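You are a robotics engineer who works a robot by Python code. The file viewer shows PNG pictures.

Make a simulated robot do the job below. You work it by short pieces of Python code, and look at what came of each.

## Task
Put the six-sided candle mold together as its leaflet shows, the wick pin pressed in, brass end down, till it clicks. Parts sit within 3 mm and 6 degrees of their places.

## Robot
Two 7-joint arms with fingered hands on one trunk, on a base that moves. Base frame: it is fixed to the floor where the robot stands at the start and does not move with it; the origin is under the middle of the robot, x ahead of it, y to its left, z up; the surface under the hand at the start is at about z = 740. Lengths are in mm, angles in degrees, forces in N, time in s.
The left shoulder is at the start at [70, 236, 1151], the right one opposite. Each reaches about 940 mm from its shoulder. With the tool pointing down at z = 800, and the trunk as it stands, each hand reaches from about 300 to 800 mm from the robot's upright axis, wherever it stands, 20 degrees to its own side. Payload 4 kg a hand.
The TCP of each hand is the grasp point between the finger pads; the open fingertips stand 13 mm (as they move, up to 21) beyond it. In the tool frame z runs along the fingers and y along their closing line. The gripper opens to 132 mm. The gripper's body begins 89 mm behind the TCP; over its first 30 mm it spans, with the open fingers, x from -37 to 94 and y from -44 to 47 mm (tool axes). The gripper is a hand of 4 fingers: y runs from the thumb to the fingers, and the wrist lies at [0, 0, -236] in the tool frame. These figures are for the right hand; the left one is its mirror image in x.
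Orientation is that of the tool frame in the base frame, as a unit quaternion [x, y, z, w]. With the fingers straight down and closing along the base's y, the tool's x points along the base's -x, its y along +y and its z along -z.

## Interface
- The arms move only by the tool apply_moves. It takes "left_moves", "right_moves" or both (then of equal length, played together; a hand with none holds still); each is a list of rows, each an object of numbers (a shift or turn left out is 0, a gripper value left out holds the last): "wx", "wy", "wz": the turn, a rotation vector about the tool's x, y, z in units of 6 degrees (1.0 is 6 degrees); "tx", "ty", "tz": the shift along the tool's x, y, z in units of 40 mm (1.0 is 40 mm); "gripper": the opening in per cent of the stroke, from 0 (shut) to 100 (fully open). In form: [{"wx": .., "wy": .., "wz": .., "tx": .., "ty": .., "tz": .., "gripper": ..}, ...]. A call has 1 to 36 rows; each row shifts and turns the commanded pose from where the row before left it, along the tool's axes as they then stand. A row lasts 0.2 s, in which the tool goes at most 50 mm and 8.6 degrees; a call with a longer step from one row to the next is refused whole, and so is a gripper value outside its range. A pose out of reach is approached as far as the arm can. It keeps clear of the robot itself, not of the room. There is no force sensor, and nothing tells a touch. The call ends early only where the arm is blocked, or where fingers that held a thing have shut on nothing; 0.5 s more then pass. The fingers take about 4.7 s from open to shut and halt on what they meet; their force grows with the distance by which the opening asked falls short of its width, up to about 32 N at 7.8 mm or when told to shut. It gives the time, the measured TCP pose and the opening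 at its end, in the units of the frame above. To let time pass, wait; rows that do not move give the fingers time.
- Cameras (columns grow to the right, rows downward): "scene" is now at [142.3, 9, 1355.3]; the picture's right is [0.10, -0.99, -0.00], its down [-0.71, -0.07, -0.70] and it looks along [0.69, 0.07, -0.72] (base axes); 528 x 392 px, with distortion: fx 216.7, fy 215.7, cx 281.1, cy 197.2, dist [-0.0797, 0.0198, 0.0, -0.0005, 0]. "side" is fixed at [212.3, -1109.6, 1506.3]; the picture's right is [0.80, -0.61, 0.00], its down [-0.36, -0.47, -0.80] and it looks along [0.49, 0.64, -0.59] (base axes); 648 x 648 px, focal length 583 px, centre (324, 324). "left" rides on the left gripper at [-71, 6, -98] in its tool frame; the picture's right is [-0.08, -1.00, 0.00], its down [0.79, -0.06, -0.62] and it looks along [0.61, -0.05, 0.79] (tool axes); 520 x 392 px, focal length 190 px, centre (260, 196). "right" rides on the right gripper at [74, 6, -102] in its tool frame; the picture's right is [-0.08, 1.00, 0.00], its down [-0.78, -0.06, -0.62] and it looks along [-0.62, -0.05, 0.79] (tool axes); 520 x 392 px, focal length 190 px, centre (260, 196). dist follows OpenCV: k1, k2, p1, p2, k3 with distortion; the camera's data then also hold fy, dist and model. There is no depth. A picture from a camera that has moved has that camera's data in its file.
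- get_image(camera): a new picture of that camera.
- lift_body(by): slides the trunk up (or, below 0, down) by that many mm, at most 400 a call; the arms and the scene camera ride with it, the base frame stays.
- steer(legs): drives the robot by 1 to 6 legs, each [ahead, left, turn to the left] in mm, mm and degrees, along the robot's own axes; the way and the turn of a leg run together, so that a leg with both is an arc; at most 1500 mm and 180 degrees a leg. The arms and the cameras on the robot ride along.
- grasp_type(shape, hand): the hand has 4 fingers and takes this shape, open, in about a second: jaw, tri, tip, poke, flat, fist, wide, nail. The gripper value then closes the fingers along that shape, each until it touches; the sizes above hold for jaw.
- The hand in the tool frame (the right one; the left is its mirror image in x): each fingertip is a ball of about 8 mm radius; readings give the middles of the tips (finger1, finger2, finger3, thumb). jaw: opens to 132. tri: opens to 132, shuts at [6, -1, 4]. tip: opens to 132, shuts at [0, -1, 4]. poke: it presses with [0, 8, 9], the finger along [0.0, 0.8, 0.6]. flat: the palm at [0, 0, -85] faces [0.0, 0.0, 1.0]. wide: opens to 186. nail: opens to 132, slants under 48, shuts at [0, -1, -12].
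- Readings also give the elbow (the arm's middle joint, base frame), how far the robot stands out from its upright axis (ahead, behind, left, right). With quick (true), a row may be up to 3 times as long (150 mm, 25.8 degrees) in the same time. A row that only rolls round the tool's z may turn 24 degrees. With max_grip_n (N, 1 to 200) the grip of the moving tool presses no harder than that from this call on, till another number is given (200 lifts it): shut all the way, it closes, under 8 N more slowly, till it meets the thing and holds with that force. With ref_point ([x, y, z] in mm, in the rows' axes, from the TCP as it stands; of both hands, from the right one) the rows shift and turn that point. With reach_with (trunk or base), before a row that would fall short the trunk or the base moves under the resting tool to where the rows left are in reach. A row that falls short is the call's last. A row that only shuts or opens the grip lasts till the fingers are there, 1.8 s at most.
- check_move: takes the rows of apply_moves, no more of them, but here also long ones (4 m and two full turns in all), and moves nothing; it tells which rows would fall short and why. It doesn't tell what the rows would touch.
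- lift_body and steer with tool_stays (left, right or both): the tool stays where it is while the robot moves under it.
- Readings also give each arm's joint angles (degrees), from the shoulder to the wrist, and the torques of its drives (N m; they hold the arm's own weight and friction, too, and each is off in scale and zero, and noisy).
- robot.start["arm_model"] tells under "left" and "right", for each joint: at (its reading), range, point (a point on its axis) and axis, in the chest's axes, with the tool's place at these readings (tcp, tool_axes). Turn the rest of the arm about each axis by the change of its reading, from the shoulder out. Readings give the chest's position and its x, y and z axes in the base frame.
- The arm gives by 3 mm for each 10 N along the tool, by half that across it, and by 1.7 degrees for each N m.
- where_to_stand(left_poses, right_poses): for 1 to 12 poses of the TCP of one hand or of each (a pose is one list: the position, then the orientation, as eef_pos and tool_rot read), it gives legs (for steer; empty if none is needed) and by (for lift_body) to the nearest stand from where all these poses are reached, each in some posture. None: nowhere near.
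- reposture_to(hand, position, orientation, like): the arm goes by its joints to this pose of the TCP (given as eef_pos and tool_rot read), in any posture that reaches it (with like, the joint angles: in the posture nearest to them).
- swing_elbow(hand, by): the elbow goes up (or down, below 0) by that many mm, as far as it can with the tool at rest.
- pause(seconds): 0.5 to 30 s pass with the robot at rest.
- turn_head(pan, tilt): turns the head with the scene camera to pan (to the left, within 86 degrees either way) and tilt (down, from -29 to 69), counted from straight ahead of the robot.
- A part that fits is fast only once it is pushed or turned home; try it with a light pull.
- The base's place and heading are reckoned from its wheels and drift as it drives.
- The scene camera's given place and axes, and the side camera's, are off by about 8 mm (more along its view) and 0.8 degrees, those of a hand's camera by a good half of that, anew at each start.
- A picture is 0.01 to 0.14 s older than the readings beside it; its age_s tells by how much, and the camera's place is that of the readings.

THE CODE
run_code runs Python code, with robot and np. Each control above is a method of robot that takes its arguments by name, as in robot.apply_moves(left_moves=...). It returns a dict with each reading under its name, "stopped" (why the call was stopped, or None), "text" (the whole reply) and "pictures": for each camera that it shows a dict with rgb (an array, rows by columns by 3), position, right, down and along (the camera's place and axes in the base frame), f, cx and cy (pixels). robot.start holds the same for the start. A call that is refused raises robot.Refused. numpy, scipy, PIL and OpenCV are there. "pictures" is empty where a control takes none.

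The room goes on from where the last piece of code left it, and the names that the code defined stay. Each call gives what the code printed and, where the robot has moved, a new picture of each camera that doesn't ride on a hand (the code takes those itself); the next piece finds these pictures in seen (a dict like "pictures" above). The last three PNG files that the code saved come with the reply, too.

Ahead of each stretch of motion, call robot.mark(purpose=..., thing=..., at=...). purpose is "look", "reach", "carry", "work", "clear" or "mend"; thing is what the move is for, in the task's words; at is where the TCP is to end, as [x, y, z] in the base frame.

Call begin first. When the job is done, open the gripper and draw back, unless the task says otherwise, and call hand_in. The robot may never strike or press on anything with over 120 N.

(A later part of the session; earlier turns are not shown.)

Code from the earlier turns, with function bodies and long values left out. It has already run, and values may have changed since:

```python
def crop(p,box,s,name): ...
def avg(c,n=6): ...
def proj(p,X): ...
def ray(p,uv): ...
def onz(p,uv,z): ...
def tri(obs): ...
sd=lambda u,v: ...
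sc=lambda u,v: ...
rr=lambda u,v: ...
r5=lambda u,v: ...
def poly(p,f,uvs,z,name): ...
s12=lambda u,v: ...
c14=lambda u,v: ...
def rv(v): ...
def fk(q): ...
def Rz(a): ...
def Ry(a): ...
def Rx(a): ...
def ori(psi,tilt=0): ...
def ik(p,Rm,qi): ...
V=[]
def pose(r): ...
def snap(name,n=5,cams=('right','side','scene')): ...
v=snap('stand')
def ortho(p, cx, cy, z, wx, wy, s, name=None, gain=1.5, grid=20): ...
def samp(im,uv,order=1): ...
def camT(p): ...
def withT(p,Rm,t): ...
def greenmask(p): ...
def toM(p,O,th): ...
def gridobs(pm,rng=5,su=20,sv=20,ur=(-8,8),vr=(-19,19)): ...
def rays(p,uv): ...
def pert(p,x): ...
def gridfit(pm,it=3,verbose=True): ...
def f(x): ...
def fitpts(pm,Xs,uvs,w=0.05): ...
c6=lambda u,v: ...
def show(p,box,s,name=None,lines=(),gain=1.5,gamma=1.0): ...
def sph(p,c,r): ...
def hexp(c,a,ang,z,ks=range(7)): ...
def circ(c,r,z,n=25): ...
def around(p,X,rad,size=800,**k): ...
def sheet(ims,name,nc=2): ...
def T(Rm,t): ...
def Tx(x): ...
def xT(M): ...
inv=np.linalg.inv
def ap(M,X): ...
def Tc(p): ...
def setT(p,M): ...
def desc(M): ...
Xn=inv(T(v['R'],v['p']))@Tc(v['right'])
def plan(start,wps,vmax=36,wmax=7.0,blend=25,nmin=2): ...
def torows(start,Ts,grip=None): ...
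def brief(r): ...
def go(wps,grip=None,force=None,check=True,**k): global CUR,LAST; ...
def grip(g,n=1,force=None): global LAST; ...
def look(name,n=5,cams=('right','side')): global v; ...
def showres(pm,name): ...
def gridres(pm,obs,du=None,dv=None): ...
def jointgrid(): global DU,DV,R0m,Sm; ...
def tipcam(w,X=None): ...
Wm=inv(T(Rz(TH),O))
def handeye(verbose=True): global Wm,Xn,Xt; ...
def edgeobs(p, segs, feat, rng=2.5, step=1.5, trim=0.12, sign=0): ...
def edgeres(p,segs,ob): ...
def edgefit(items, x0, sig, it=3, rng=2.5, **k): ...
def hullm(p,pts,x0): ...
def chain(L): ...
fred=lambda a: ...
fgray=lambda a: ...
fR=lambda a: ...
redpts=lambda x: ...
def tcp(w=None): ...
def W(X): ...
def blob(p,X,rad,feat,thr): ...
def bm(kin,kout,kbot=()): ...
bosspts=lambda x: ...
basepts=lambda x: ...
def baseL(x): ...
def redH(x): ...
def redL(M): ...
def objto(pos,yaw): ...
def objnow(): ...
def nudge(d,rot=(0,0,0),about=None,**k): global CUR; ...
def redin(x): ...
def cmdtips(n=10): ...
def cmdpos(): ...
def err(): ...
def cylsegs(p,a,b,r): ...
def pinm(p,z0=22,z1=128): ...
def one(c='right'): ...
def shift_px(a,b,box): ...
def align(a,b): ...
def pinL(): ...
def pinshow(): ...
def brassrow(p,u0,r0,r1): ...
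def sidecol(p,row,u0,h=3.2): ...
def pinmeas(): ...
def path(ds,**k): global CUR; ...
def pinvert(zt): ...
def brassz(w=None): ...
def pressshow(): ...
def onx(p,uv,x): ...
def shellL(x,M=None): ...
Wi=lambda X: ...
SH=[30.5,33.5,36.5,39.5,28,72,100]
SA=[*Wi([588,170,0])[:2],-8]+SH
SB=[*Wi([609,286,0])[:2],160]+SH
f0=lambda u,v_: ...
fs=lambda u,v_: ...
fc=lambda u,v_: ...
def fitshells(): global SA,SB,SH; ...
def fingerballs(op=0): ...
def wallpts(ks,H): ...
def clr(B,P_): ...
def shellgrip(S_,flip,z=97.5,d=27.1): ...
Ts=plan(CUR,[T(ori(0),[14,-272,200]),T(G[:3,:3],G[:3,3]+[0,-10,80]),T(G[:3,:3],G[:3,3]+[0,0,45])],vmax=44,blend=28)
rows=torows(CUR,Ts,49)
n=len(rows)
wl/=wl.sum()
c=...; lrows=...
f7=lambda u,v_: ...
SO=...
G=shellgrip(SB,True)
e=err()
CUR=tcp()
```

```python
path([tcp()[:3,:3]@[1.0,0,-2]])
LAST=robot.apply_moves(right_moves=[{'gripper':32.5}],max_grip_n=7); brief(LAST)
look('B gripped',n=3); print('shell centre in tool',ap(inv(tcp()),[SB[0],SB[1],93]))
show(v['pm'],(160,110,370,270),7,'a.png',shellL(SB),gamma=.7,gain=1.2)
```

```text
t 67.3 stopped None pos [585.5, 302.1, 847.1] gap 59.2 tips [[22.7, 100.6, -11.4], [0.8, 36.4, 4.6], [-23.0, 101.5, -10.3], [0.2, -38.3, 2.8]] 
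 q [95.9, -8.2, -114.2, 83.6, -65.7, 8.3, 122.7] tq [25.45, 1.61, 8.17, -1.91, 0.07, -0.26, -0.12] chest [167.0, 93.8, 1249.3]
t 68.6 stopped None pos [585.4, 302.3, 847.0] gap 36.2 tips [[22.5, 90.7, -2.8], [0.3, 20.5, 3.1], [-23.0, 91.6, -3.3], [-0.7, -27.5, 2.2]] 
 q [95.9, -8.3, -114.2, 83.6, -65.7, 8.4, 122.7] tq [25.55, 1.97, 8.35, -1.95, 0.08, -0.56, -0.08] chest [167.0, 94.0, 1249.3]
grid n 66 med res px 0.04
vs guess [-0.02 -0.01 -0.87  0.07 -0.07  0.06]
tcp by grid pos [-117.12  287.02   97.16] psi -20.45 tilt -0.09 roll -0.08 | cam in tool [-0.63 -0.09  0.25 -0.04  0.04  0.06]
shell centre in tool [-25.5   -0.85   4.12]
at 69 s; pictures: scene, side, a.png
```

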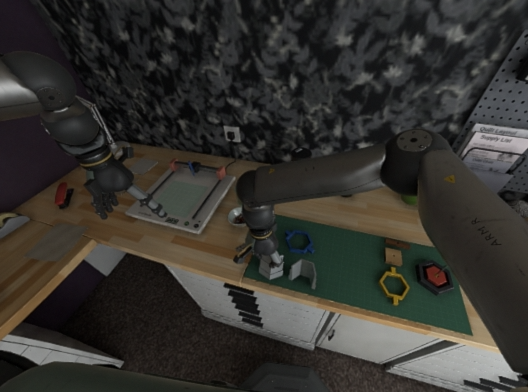

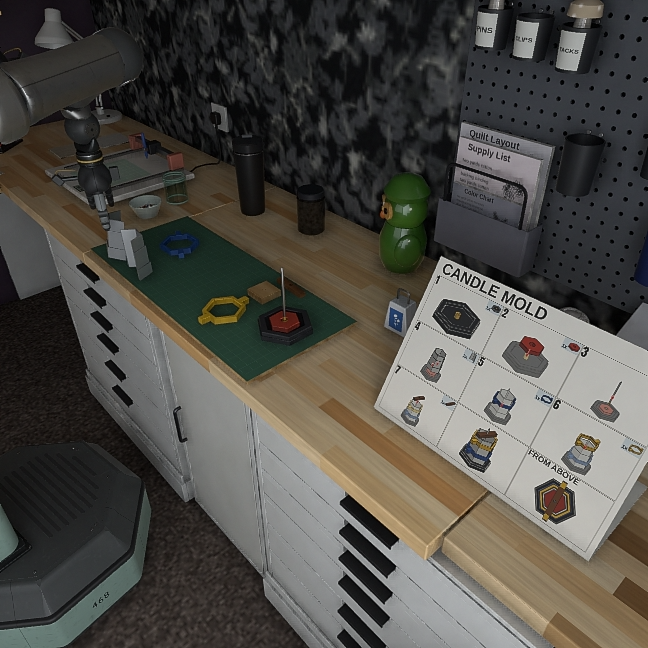

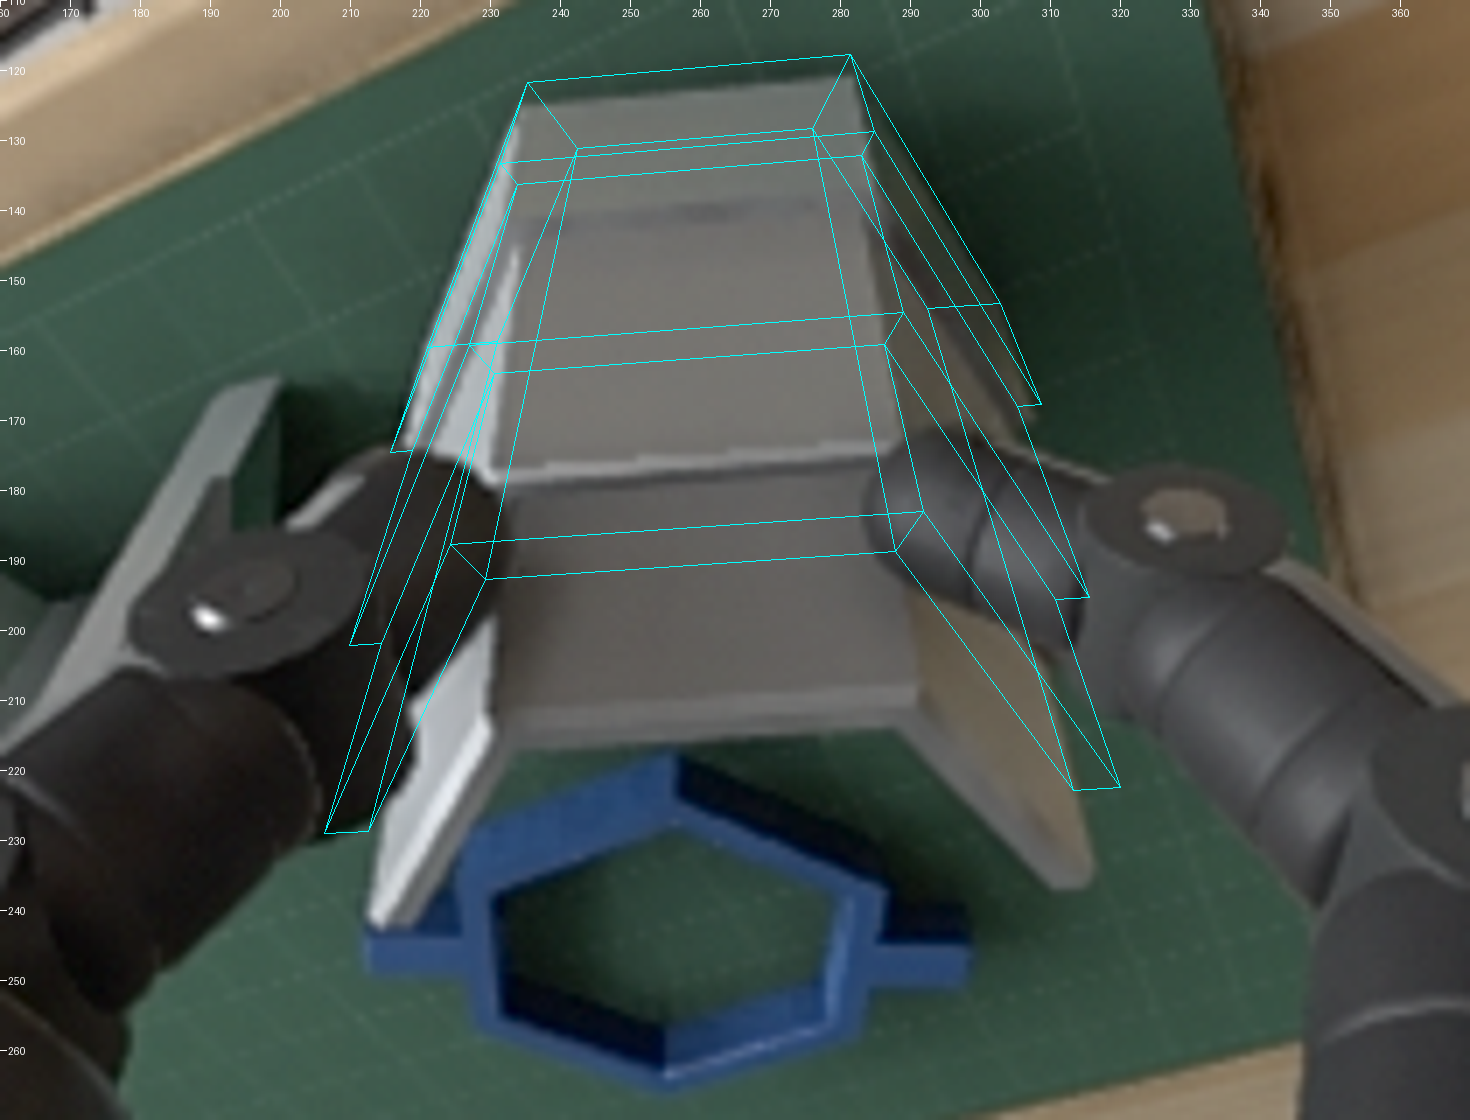

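```python
p0=one()
robot.mark(purpose='mend',thing='first shell half of the mold',at=W(tcp()[:3,3]))
LAST=robot.apply_moves(right_moves=[{'gripper':g} for g in (35.5,38.5,42.,47.)]); brief(LAST)
look('B released',n=4)
sheet([show(p,(160,110,370,270),4,None,shellL(SB),gamma=.7,gain=1.2) for p in (dict(V[-2]['pm'],rgb=p0['rgb']),v['pm'])],'b.png')
show(v['pm'],(160,110,370,270),7,'a.png',gamma=.7,gain=1.2)
```

```text
t 70.6 stopped None pos [585.6, 302.1, 847.0] gap 60.7 tips [[23.3, 102.5, -11.9], [-0.5, 38.0, 5.4], [-22.6, 102.0, -11.2], [0.5, -39.7, 3.9]] 
 q [95.9, -8.2, -114.2, 83.6, -65.7, 8.4, 122.7] tq [25.58, 0.48, 8.33, -2.76, 0.02, -0.55, -0.16] chest [167.1, 93.8, 1249.3]
grid n 102 med res px 0.048
vs guess [-0.31  0.27 -0.21  0.05  0.04  0.01]
tcp by grid pos [-117.02  286.59   97.43] psi -20.44 tilt -0.14 roll -0.03 | cam in tool [-0.64 -0.1   0.24 -0.04  0.03  0.08]
at 71 s; pictures: scene, side, b.png, a.png
```

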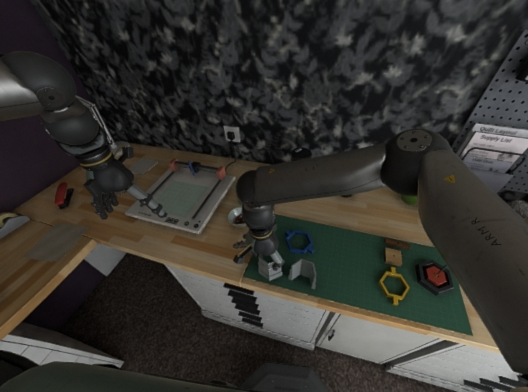

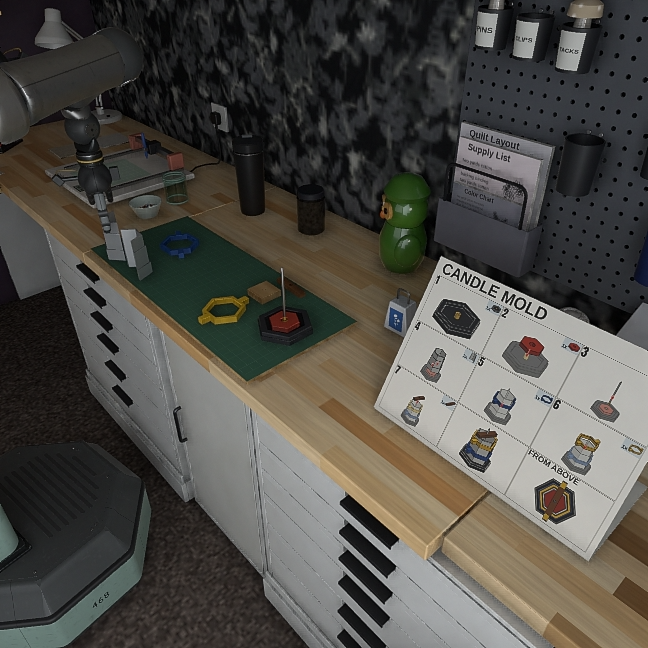

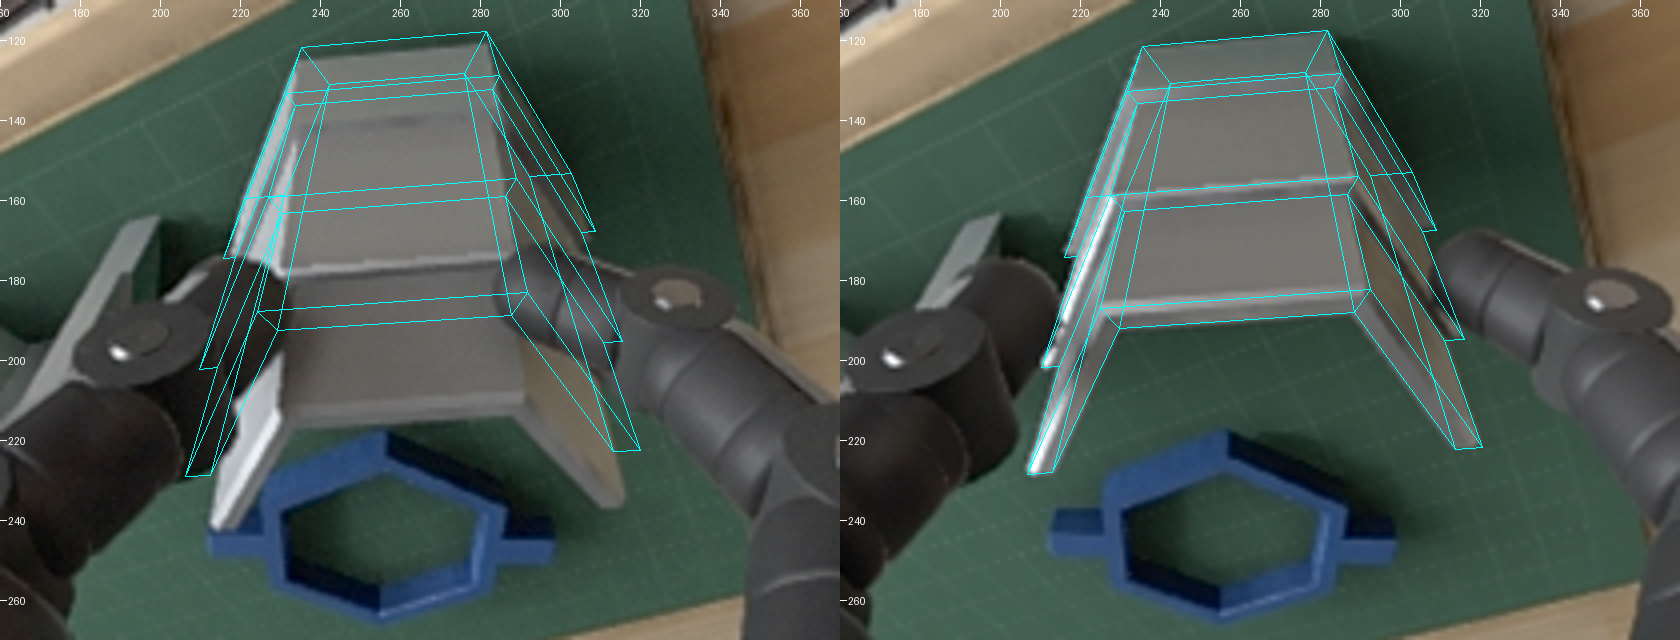

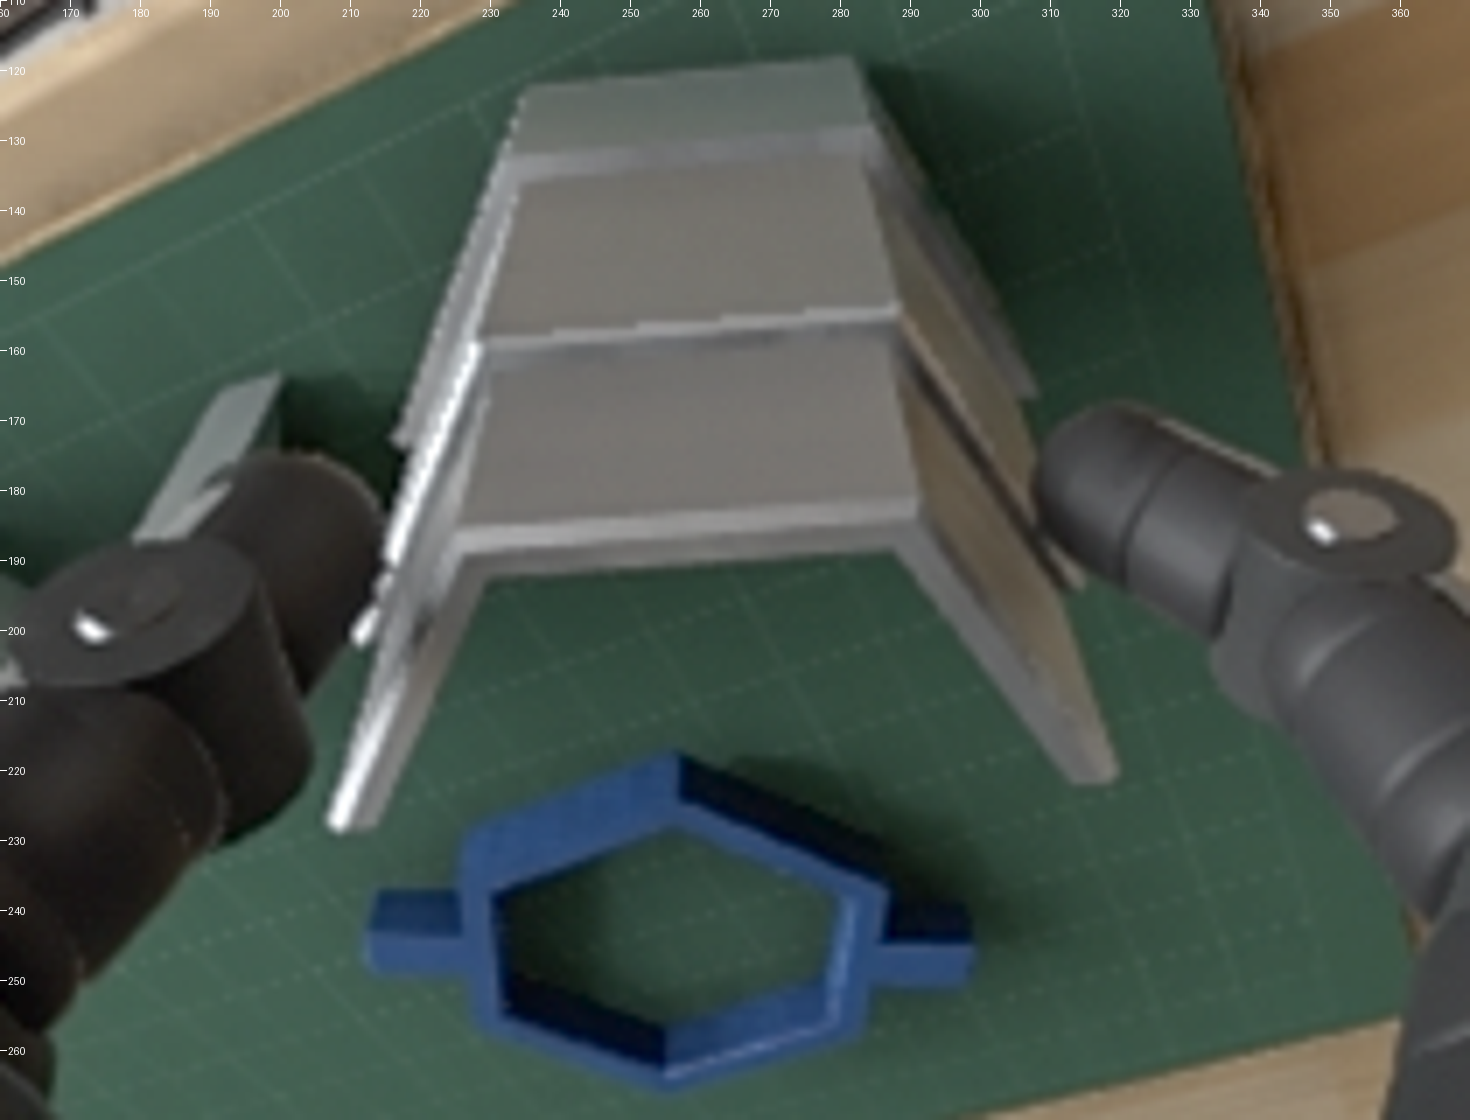

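```python
w=[w for w in V if w['name']=='pin out'][0]; c=tipcam(w)
for n,uv,x in [('fDIP',(302.5,184.5),8.8),('fPIP',(347.5,221),9.8)]: print(n,onx(c,uv,x))
FJ=np.array([[0,9.3,5],[0,23.9,-11.2],[0,37.6,-41.2],[0,29,-89]]);FRd=[8.0,8.6,9.4]
TJ=np.array([[0,-12.6,3.8],[0,-21.6,-16],[0,-41.5,-42.8],[0,-31,-89]]);TRd=[9.5,10.2,11.2]
L=[]
for J,Rd in ((FJ,FRd),(TJ,TRd)):
    for i in range(3): L+=list(cylsegs(c,J[i],J[i+1],Rd[i]))+[sph(c,J[i],Rd[i])]
show(c,(130,150,400,330),6,'a.png',L,gamma=.6,gain=1.3)
```

```text
fDIP [  8.8   24.03 -10.91]
fPIP [  9.8   37.68 -41.26]
at 71 s; pictures: a.png
```

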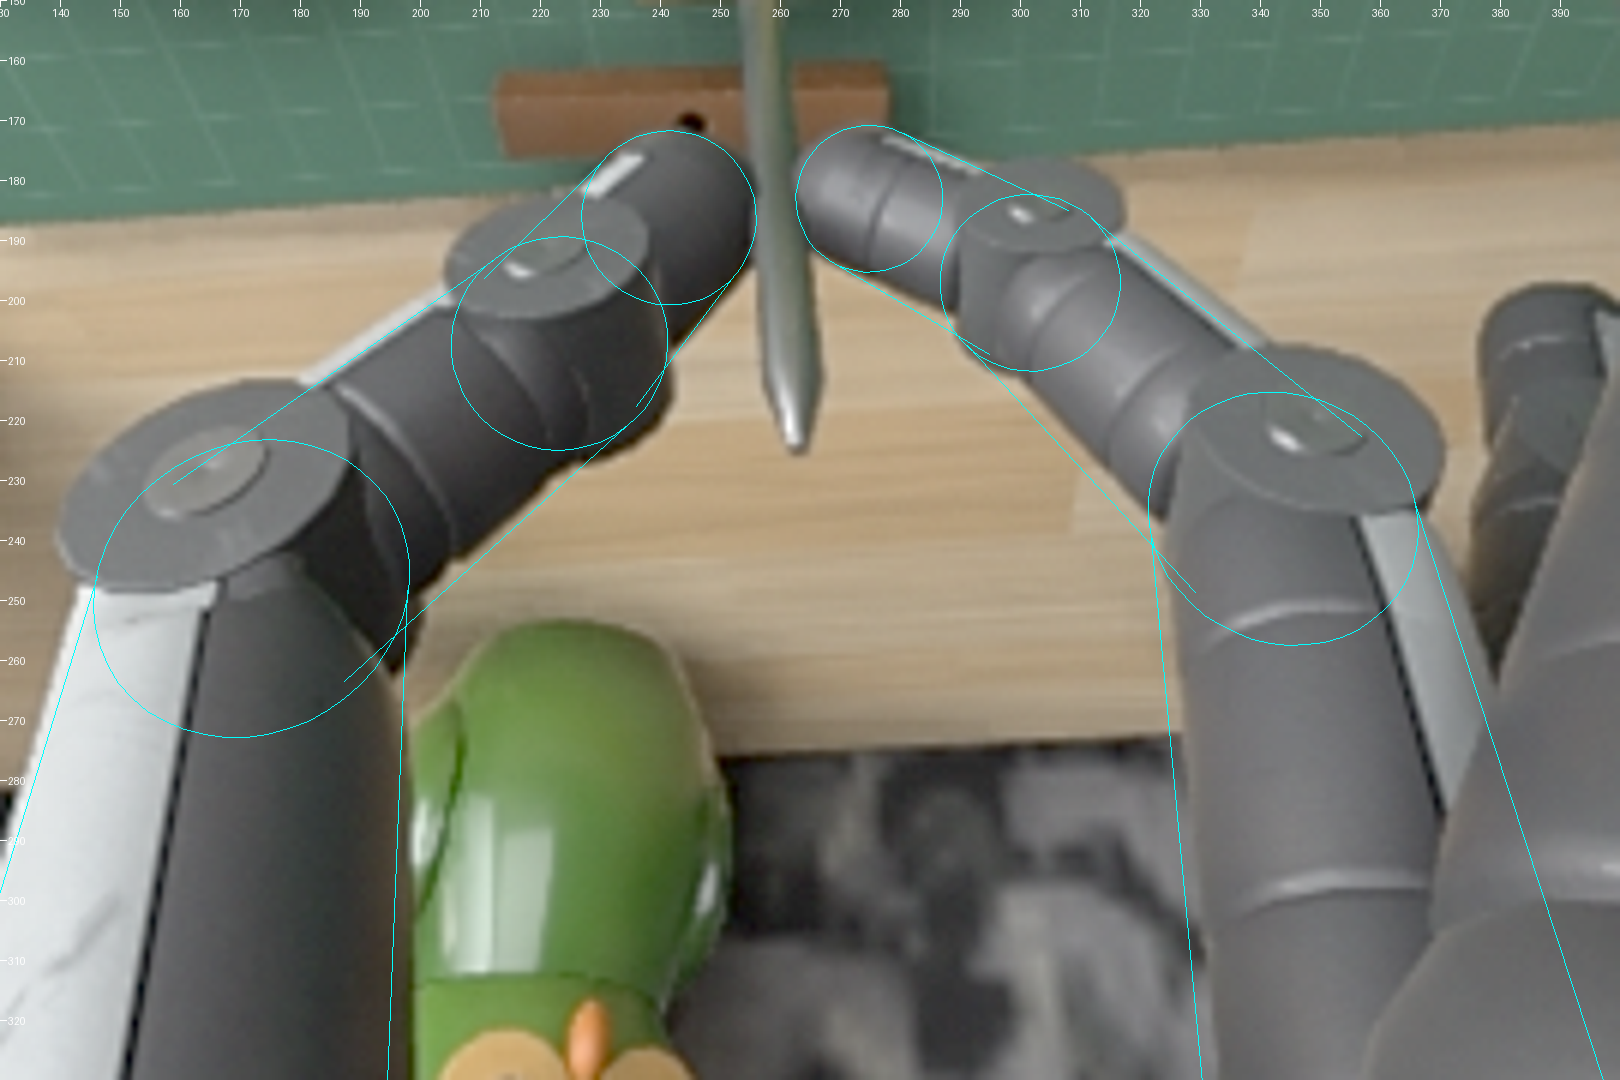

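```python
def fingerballs(op=0):
    out=[]
    for J,Rd,sg in ((FJ,FRd,1),(TJ,TRd,-1)):
        J=J+np.outer([1,1.15,1.0,0],[0,sg*op,0]); B=[]
        for i in range(3):
            for s in np.linspace(0,1,12): B.append([*(J[i]*(1-s)+s*J[i+1]),Rd[i]])
        out.append(np.array(B))
    return out
H=SH[6]; pinp=np.c_[np.zeros((60,2)),np.linspace(80,138,60)]; WP=wallpts([0,1,2,3,5],H); PC=np.array([0,-0.9,4.4])
for mis in (0,4):
  print('misalign',mis)
  for tilt in (40,45,50,55,60,65):
    row=[]
    for dep in (6,8,10):
        Rg=ori(0,tilt)@Rx(-mis); M=T(Rg,np.array([0,-(SH[0]+SH[1])/2,H-dep])-Rg@PC); cs=[]
        for op in (-1,5):
            B=fingerballs(op)[0]; B=np.c_[ap(M,B[:,:3]),B[:,3]]; cs+=[clr(B,pinp)-2.8,clr(B,WP)]
        row.append(np.array(cs).round(1))
    print(tilt,*row)
print((ori(0,50)@Rx(-4))@[0,0,-100])
```

```text
misalign 0
40 [ 1.6  9.6 -1.7 11.2] [ 1.6  8.8 -1.7  9.8] [ 1.6  8.  -1.7  8.3]
45 [ 2.4  8.2 -1.1  9. ] [ 2.4  7.2 -1.1  7.5] [ 2.4  6.3 -1.1  5.9]
50 [ 3.1  6.6 -0.6  6.7] [ 3.1  5.4 -0.6  5.1] [ 3.1  4.3 -0.6  3.6]
55 [ 3.8  4.7 -0.2  4.3] [ 3.8  3.4 -0.2  2.6] [ 3.8  2.1 -0.2  0.9]
60 [4.5 2.6 0.1 1.8] [4.5 1.2 0.1 0. ] [ 4.5 -0.3  0.1 -1.8]
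65 [ 5.   0.2  0.4 -0.8] [ 5.  -1.5  0.4 -2.7] [ 5.  -3.3  0.4 -4.5]
misalign 4
40 [ 3.1  8.7 -0.3 11.7] [ 3.1  7.8 -0.3 10.8] [ 3.1  7.  -0.3  9.4]
45 [ 4.   7.3  0.4 10. ] [4.  6.3 0.4 8.5] [4.  5.3 0.4 7. ]
50 [4.8 5.6 0.9 7.6] [4.8 4.4 0.9 6. ] [4.8 3.2 0.9 4.4]
55 [5.6 3.7 1.3 5.2] [5.6 2.4 1.3 3.4] [5.6 1.1 1.3 1.8]
60 [6.2 1.7 1.6 2.5] [6.2 0.1 1.6 0.7] [ 6.2 -1.4  1.6 -0.9]
65 [ 6.5 -0.7  1.9 -0.2] [ 6.5 -2.3  1.9 -1.9] [ 6.5 -3.9  1.9 -3.8]
[-76.42  -6.98  64.12]
at 71 s; pictures: none, as the robot has not moved
```

```python
def wallgrip(S_,tilt,dep=8,mis=3,s=0):
    n=np.array([np.cos(np.radians(S_[2])),np.sin(np.radians(S_[2])),0]); Rg=ori(S_[2]+90,tilt)@Rx(-mis)
    return T(Rg,np.array([S_[0],S_[1],SH[6]-dep])+n*(SH[0]+SH[1])/2-Rg@PC)
G=wallgrip(SA,48); print(desc(G))
robot.mark(purpose='reach',thing='first shell half of the mold',at=W(G[:3,3]))
e=err(); CUR=tcp()
def up(M,d): return T(M[:3,:3],M[:3,3]+d)
Ts=plan(CUR,[up(CUR,[0,0,62]),up(G,[0,0,62]),up(G,[0,0,32])],blend=20,wmax=8)
rows=torows(CUR,Ts,lambda i,n:47 if i<2 else 15)
c=robot.check_move(right_moves=rows); print(len(rows),c['text'])
if c['text'].startswith('every row is in reach'):
    LAST=robot.apply_moves(right_moves=rows,max_grip_n=200); CUR=Ts[-1]; brief(LAST)
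    look('above A'); err()
    show(v['pm'],(0,0,520,392),3,'a.png',shellL(SA),gamma=.7,gain=1.2)
```

```text
pos [-90.62 156.61 100.55] psi 82.40 tilt 48.00 roll 3.00
actual-cmd [ 1.25  0.66 -1.42]
18 every row is in reach
right fingertips at the last pose, as now bent (base frame): [[519.0, 152.0, 876.0], [583.0, 179.0, 880.0], [520.0, 182.0, 911.0], [661.0, 177.0, 878.0]]
t 74.8 stopped None pos [621.2, 174.4, 881.0] gap 20.7 tips [[23.3, 102.5, -11.9], [0.0, 17.3, 5.0], [-22.7, 103.2, -11.7], [0.0, -18.9, 2.6]] 
 q [90.0, 50.0, -122.7, 119.4, -13.9, -2.3, -16.2] tq [19.57, -2.03, 8.77, 0.58, 1.31, -0.16, -0.05] chest [167.2, 92.2, 1250.0]
grid n 53 med res px 0.029
vs guess [-1.85  2.56  0.46  0.12  0.12  0.08]
tcp by grid pos [-90.92 155.89 133.35] psi 82.27 tilt 47.84 roll 3.13 | cam in tool [ 1.03  0.61 -0.79  0.16 -0.04  0.03]
actual-cmd [ 0.34 -0.56 -0.39]
at 75 s; pictures: scene, side, a.png
```

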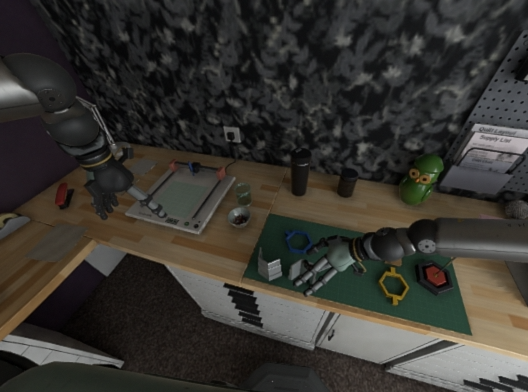

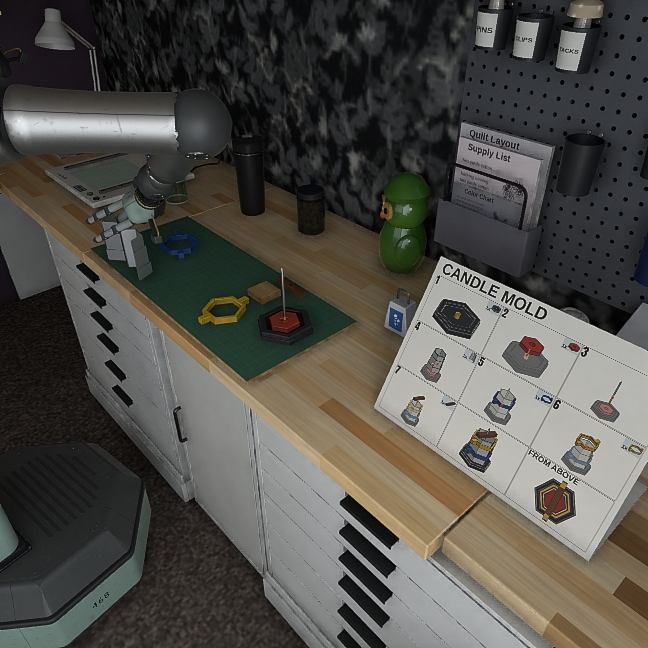

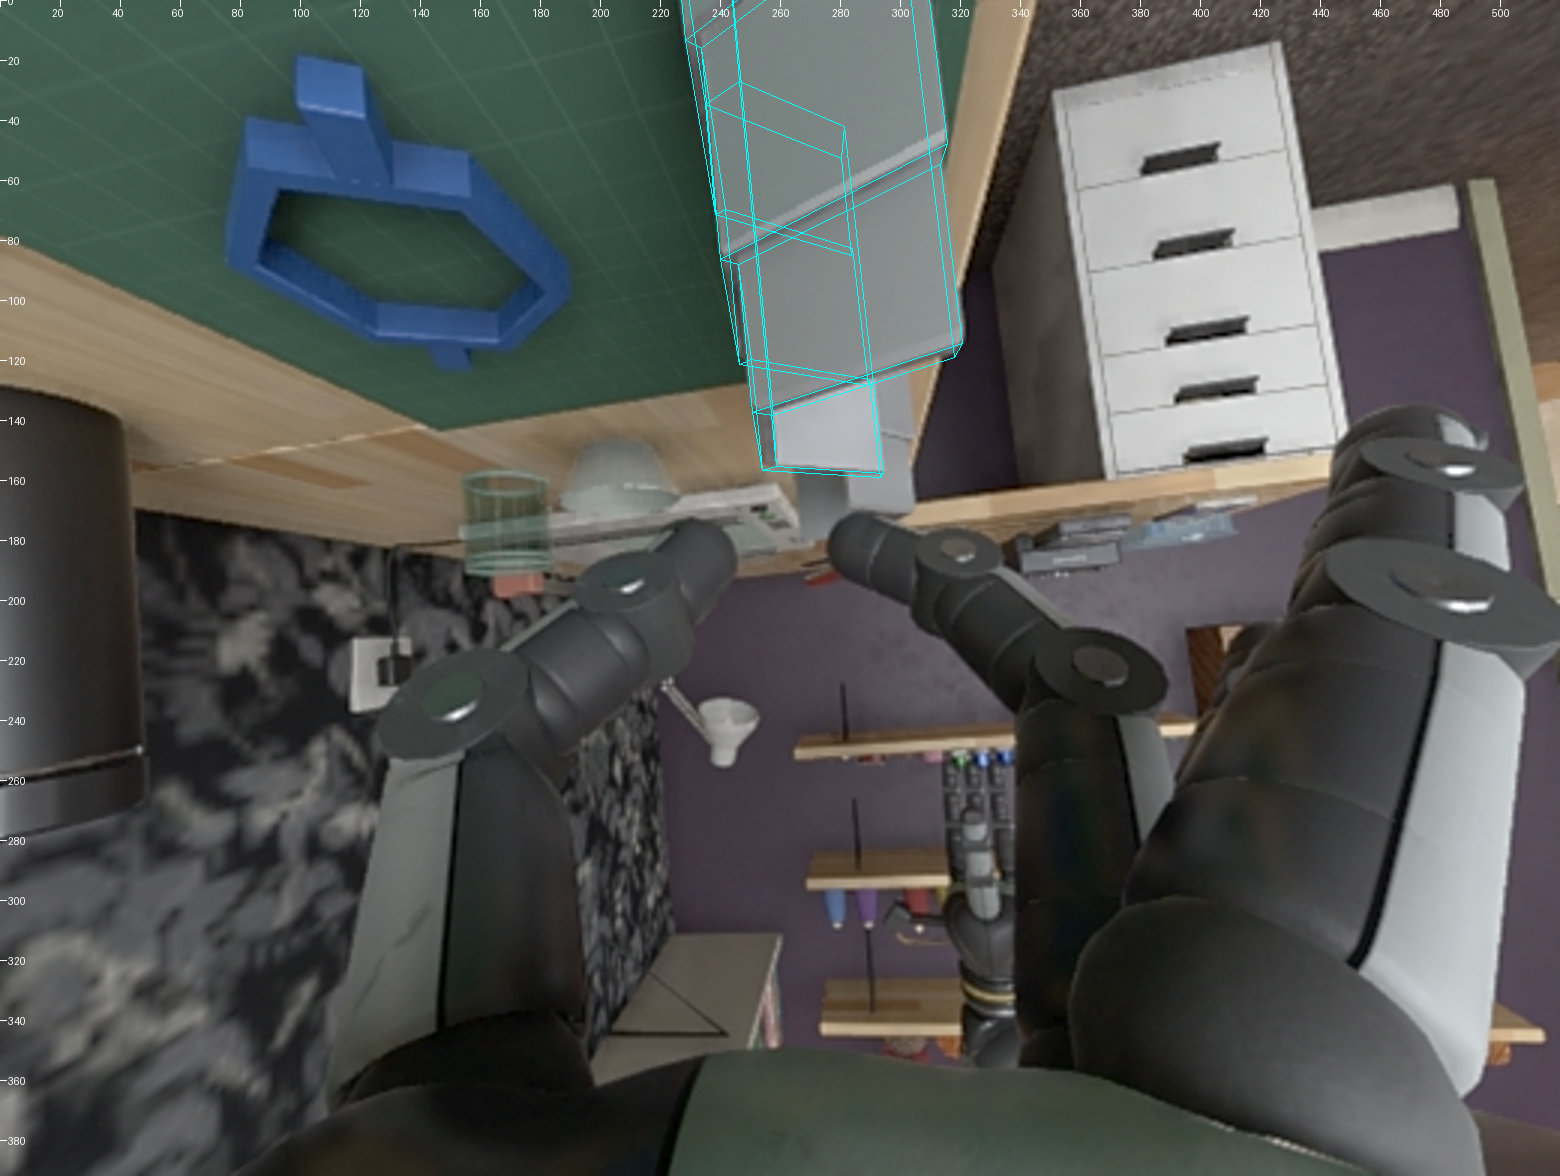

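```python
VA0=v
CUR=tcp()
go([G],vmax=14,check=False)
look('at A'); err()
def inshell(S_,X): return ap(inv(T(Rz(S_[2]),[S_[0],S_[1],0])),X)
print('pinch in shell frame',inshell(SA,ap(tcp(),PC)),'by reading',inshell(SA,ap(Wm@T(v['R'],v['p']),PC)),'by cam',inshell(SA,ap(Wm@Tc(v['right'])@inv(Xn),PC)))
sheet([show(v['pm'],(190,0,360,230),4.5,None,l,gamma=.7,gain=1.2) for l in ([],shellL(SA))],'a.png')
```

```text
t 75.9 stopped None pos [621.8, 174.8, 849.1] gap 20.7 tips [[23.3, 102.5, -11.9], [0.0, 17.3, 5.0], [-22.7, 103.2, -11.7], [0.0, -18.9, 2.6]] 
 q [85.4, 48.3, -123.3, 116.0, -10.8, -2.7, -19.8] tq [20.37, -0.15, 8.41, 0.99, 1.23, 0.06, -0.2] chest [167.4, 92.1, 1250.0]
grid n 52 med res px 0.039
vs guess [ 0.5  -1.47 -0.94  0.08 -0.27 -0.26]
tcp by grid pos [-90.74 157.62 100.4 ] psi 82.65 tilt 47.75 roll 2.53 | cam in tool [-0.98  0.98  0.64 -0.24  0.04 -0.01]
actual-cmd [ 0.02  0.59 -0.81]
pinch in shell frame [31.71  0.97 97.42] by reading [31.59 -0.13 97.7 ] by cam [30.56  0.98 98.03]
at 76 s; pictures: scene, side, a.png
```

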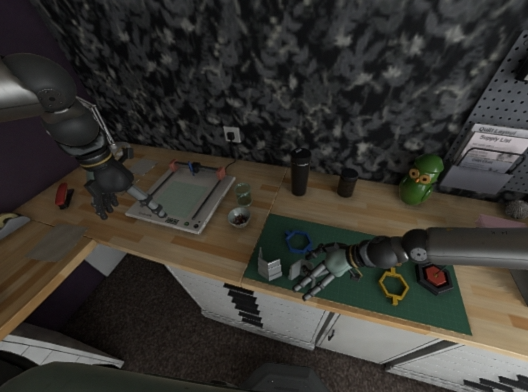

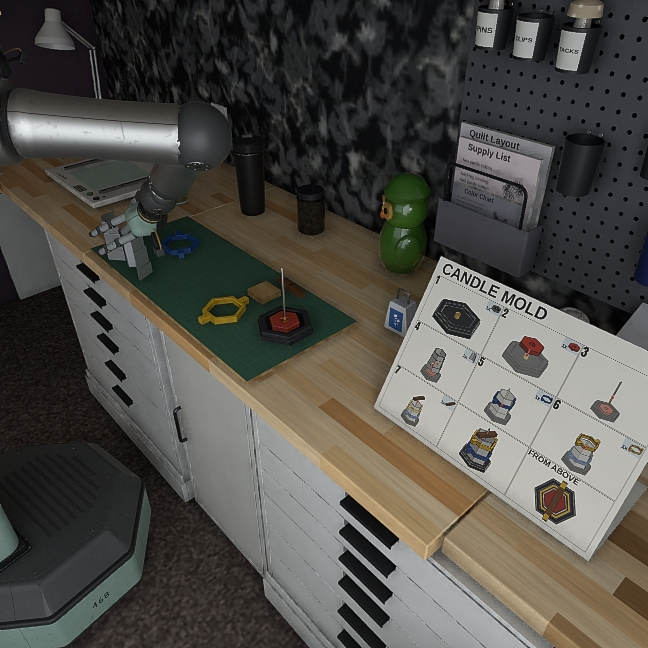

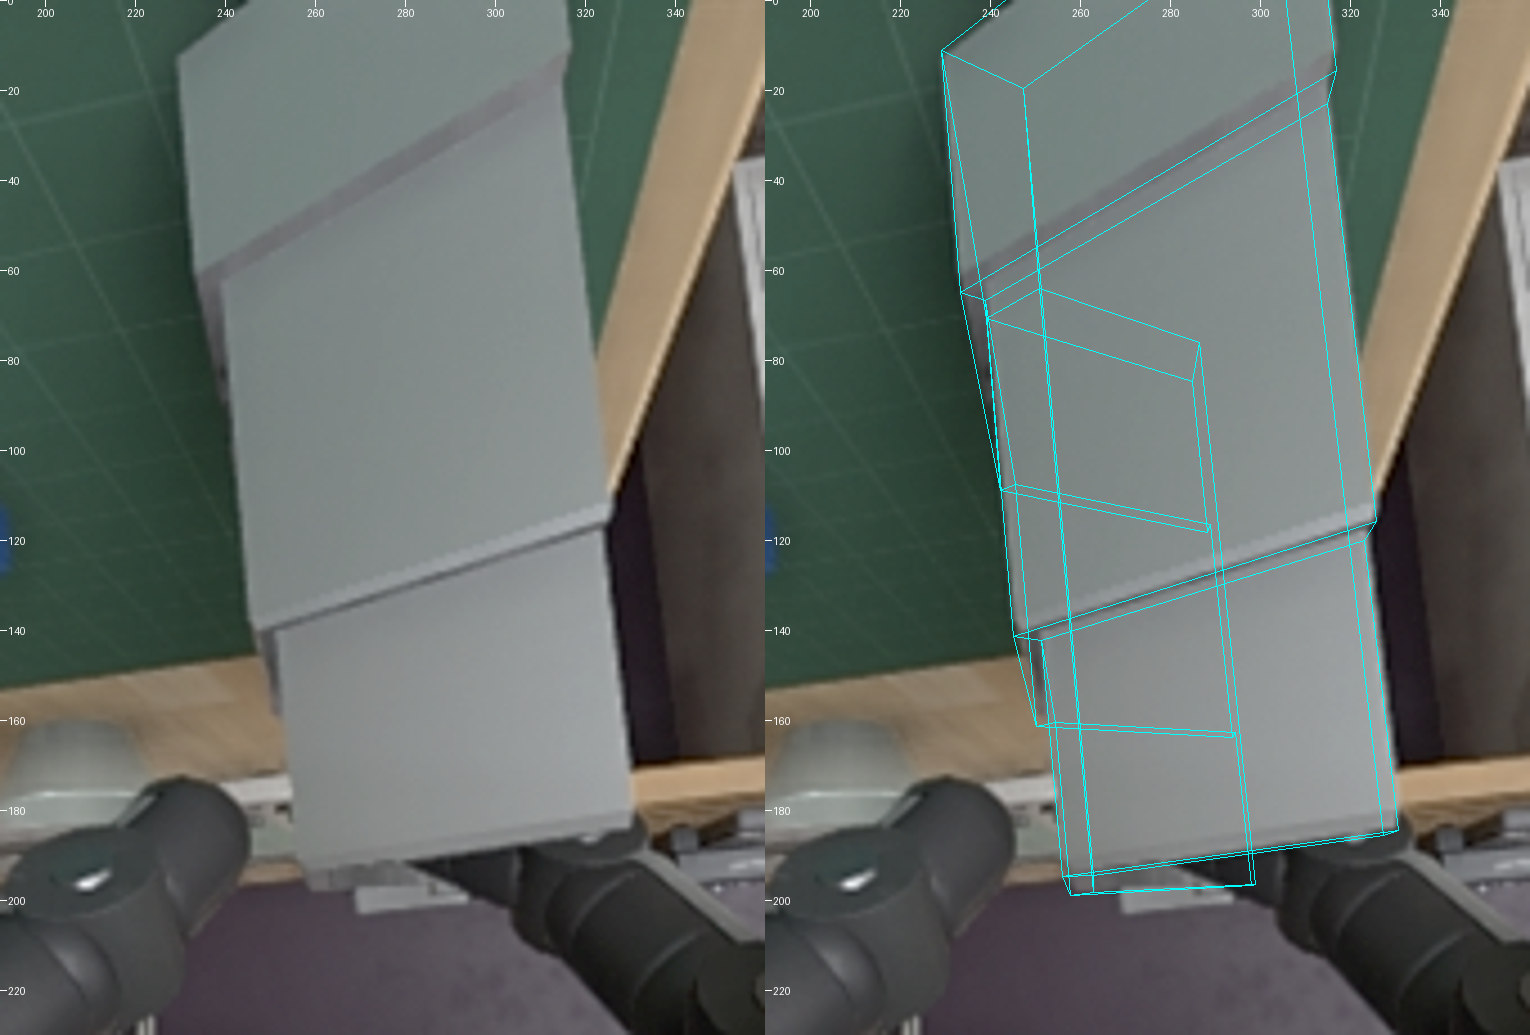

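```python
VA1=v
f45=lambda u,v_:(190+u/4.5,v_/4.5)
SO+=[(0,v['pm'],k,l,f45(*uv),1) for k,l,uv in [(1,7,(178,58)),(1,6,(195,277)),(1,5,(221,284)),(1,4,(250,630)),(1,3,(277,632)),(1,2,(297,872)),(0,6,(571,54)),(0,5,(562,84)),(0,4,(612,516)),(0,2,(634,826))]]
fitshells()
LAST=robot.apply_moves(right_moves=[{'gripper':0.}],max_grip_n=6); brief(LAST)
look('A gripped',n=3)
sheet([show(v['pm'],(190,0,360,230),4.5,None,l,gamma=.7,gain=1.2) for l in ([],shellL(SA))],'a.png')
```

```text
[-121.4   164.46   -7.54   30.13   34.01   37.28   40.1    30.27   75.19
  105.13] [-93.2  277.18 159.97  30.13  34.01  37.28  40.1   30.27  75.19 105.13] 0.32736359597051035 3.2523035435471
t 77.6 stopped None pos [622.0, 175.1, 849.6] gap 1.3 tips [[23.3, 95.3, -5.8], [0.1, 8.1, 4.7], [-22.8, 96.3, -6.1], [-0.4, -9.3, 3.8]] 
 q [85.5, 48.3, -123.2, 116.0, -10.8, -2.8, -19.8] tq [20.09, -0.53, 8.11, 1.54, 1.16, 0.14, -0.14] chest [167.4, 92.2, 1250.0]
grid n 54 med res px 0.038
vs guess [ 0.04 -0.24  0.08 -0.01 -0.   -0.04]
tcp by grid pos [-90.49 157.97 100.73] psi 82.69 tilt 47.78 roll 2.42 | cam in tool [-1.02  0.91  0.61 -0.19  0.01 -0.02]
at 78 s; pictures: scene, side, a.png
```

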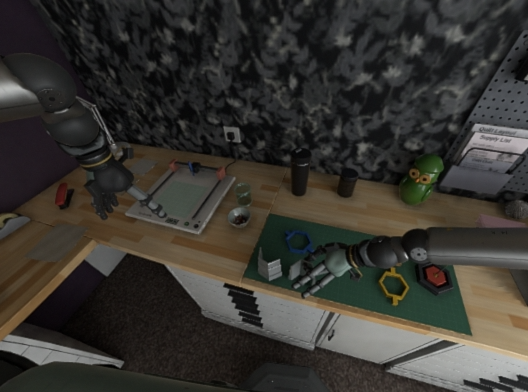

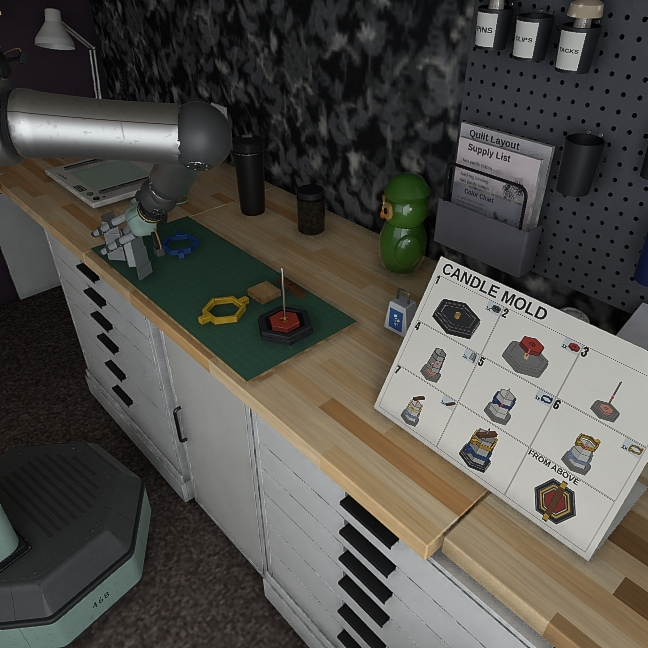

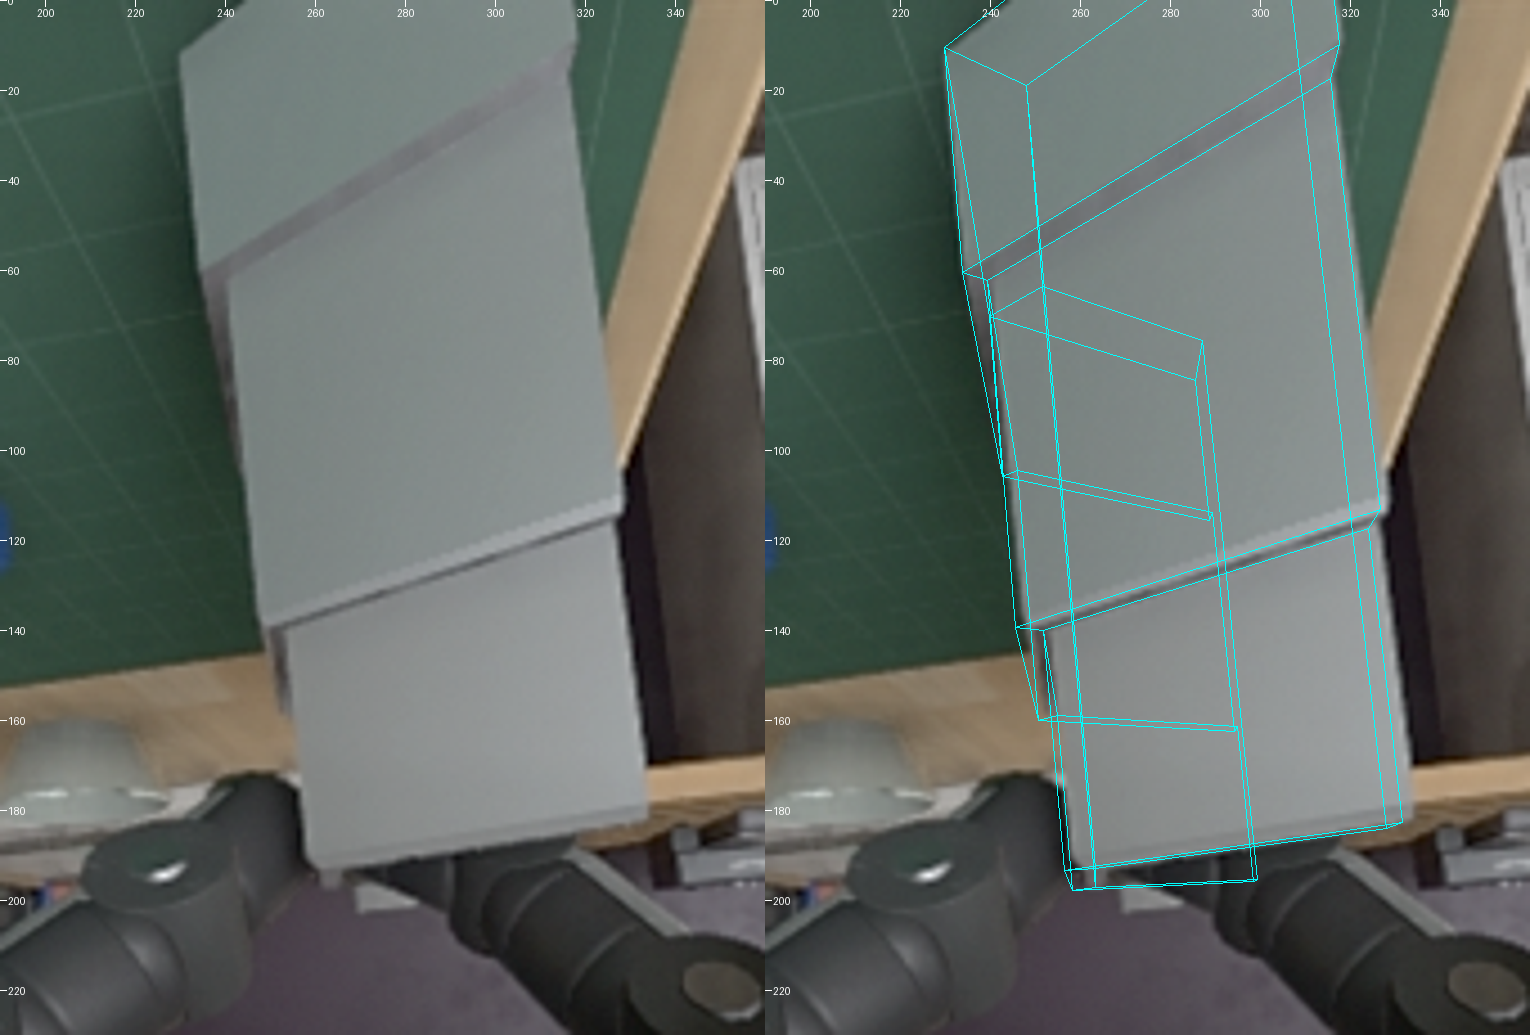

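```python
robot.mark(purpose='carry',thing='first shell half into the base',at=W([12,-305,113]))
path([[0,0,14]],vmax=5)
look('A lifted',n=3)
HELD=inv(tcp(V[-2]))@T(Rz(SA[2]),[SA[0],SA[1],0])
sheet([show(v['pm'],(190,0,360,230),4.5,None,l,gamma=.7,gain=1.2) for l in ([],shellL(SA,tcp()@HELD))],'a.png')
```

```text
t 78.9 stopped None pos [621.9, 174.1, 863.2] gap 1.4 tips [[23.3, 84.8, 1.2], [0.1, 8.1, 4.7], [-22.3, 87.0, 0.6], [-0.4, -9.3, 3.8]] 
 q [87.0, 49.3, -122.6, 117.6, -12.4, -2.8, -18.7] tq [22.05, -0.41, 9.89, 1.81, 1.48, 0.09, 0.01] chest [167.5, 92.1, 1250.0]
grid n 47 med res px 0.032
vs guess [-0.73  0.74 -0.31 -0.2   0.14  0.14]
tcp by grid pos [-90.56 156.53 114.29] psi 82.74 tilt 47.86 roll 2.48 | cam in tool [ 0.02  1.22  1.24 -0.05  0.15  0.07]
at 79 s; pictures: scene, side, a.png
```

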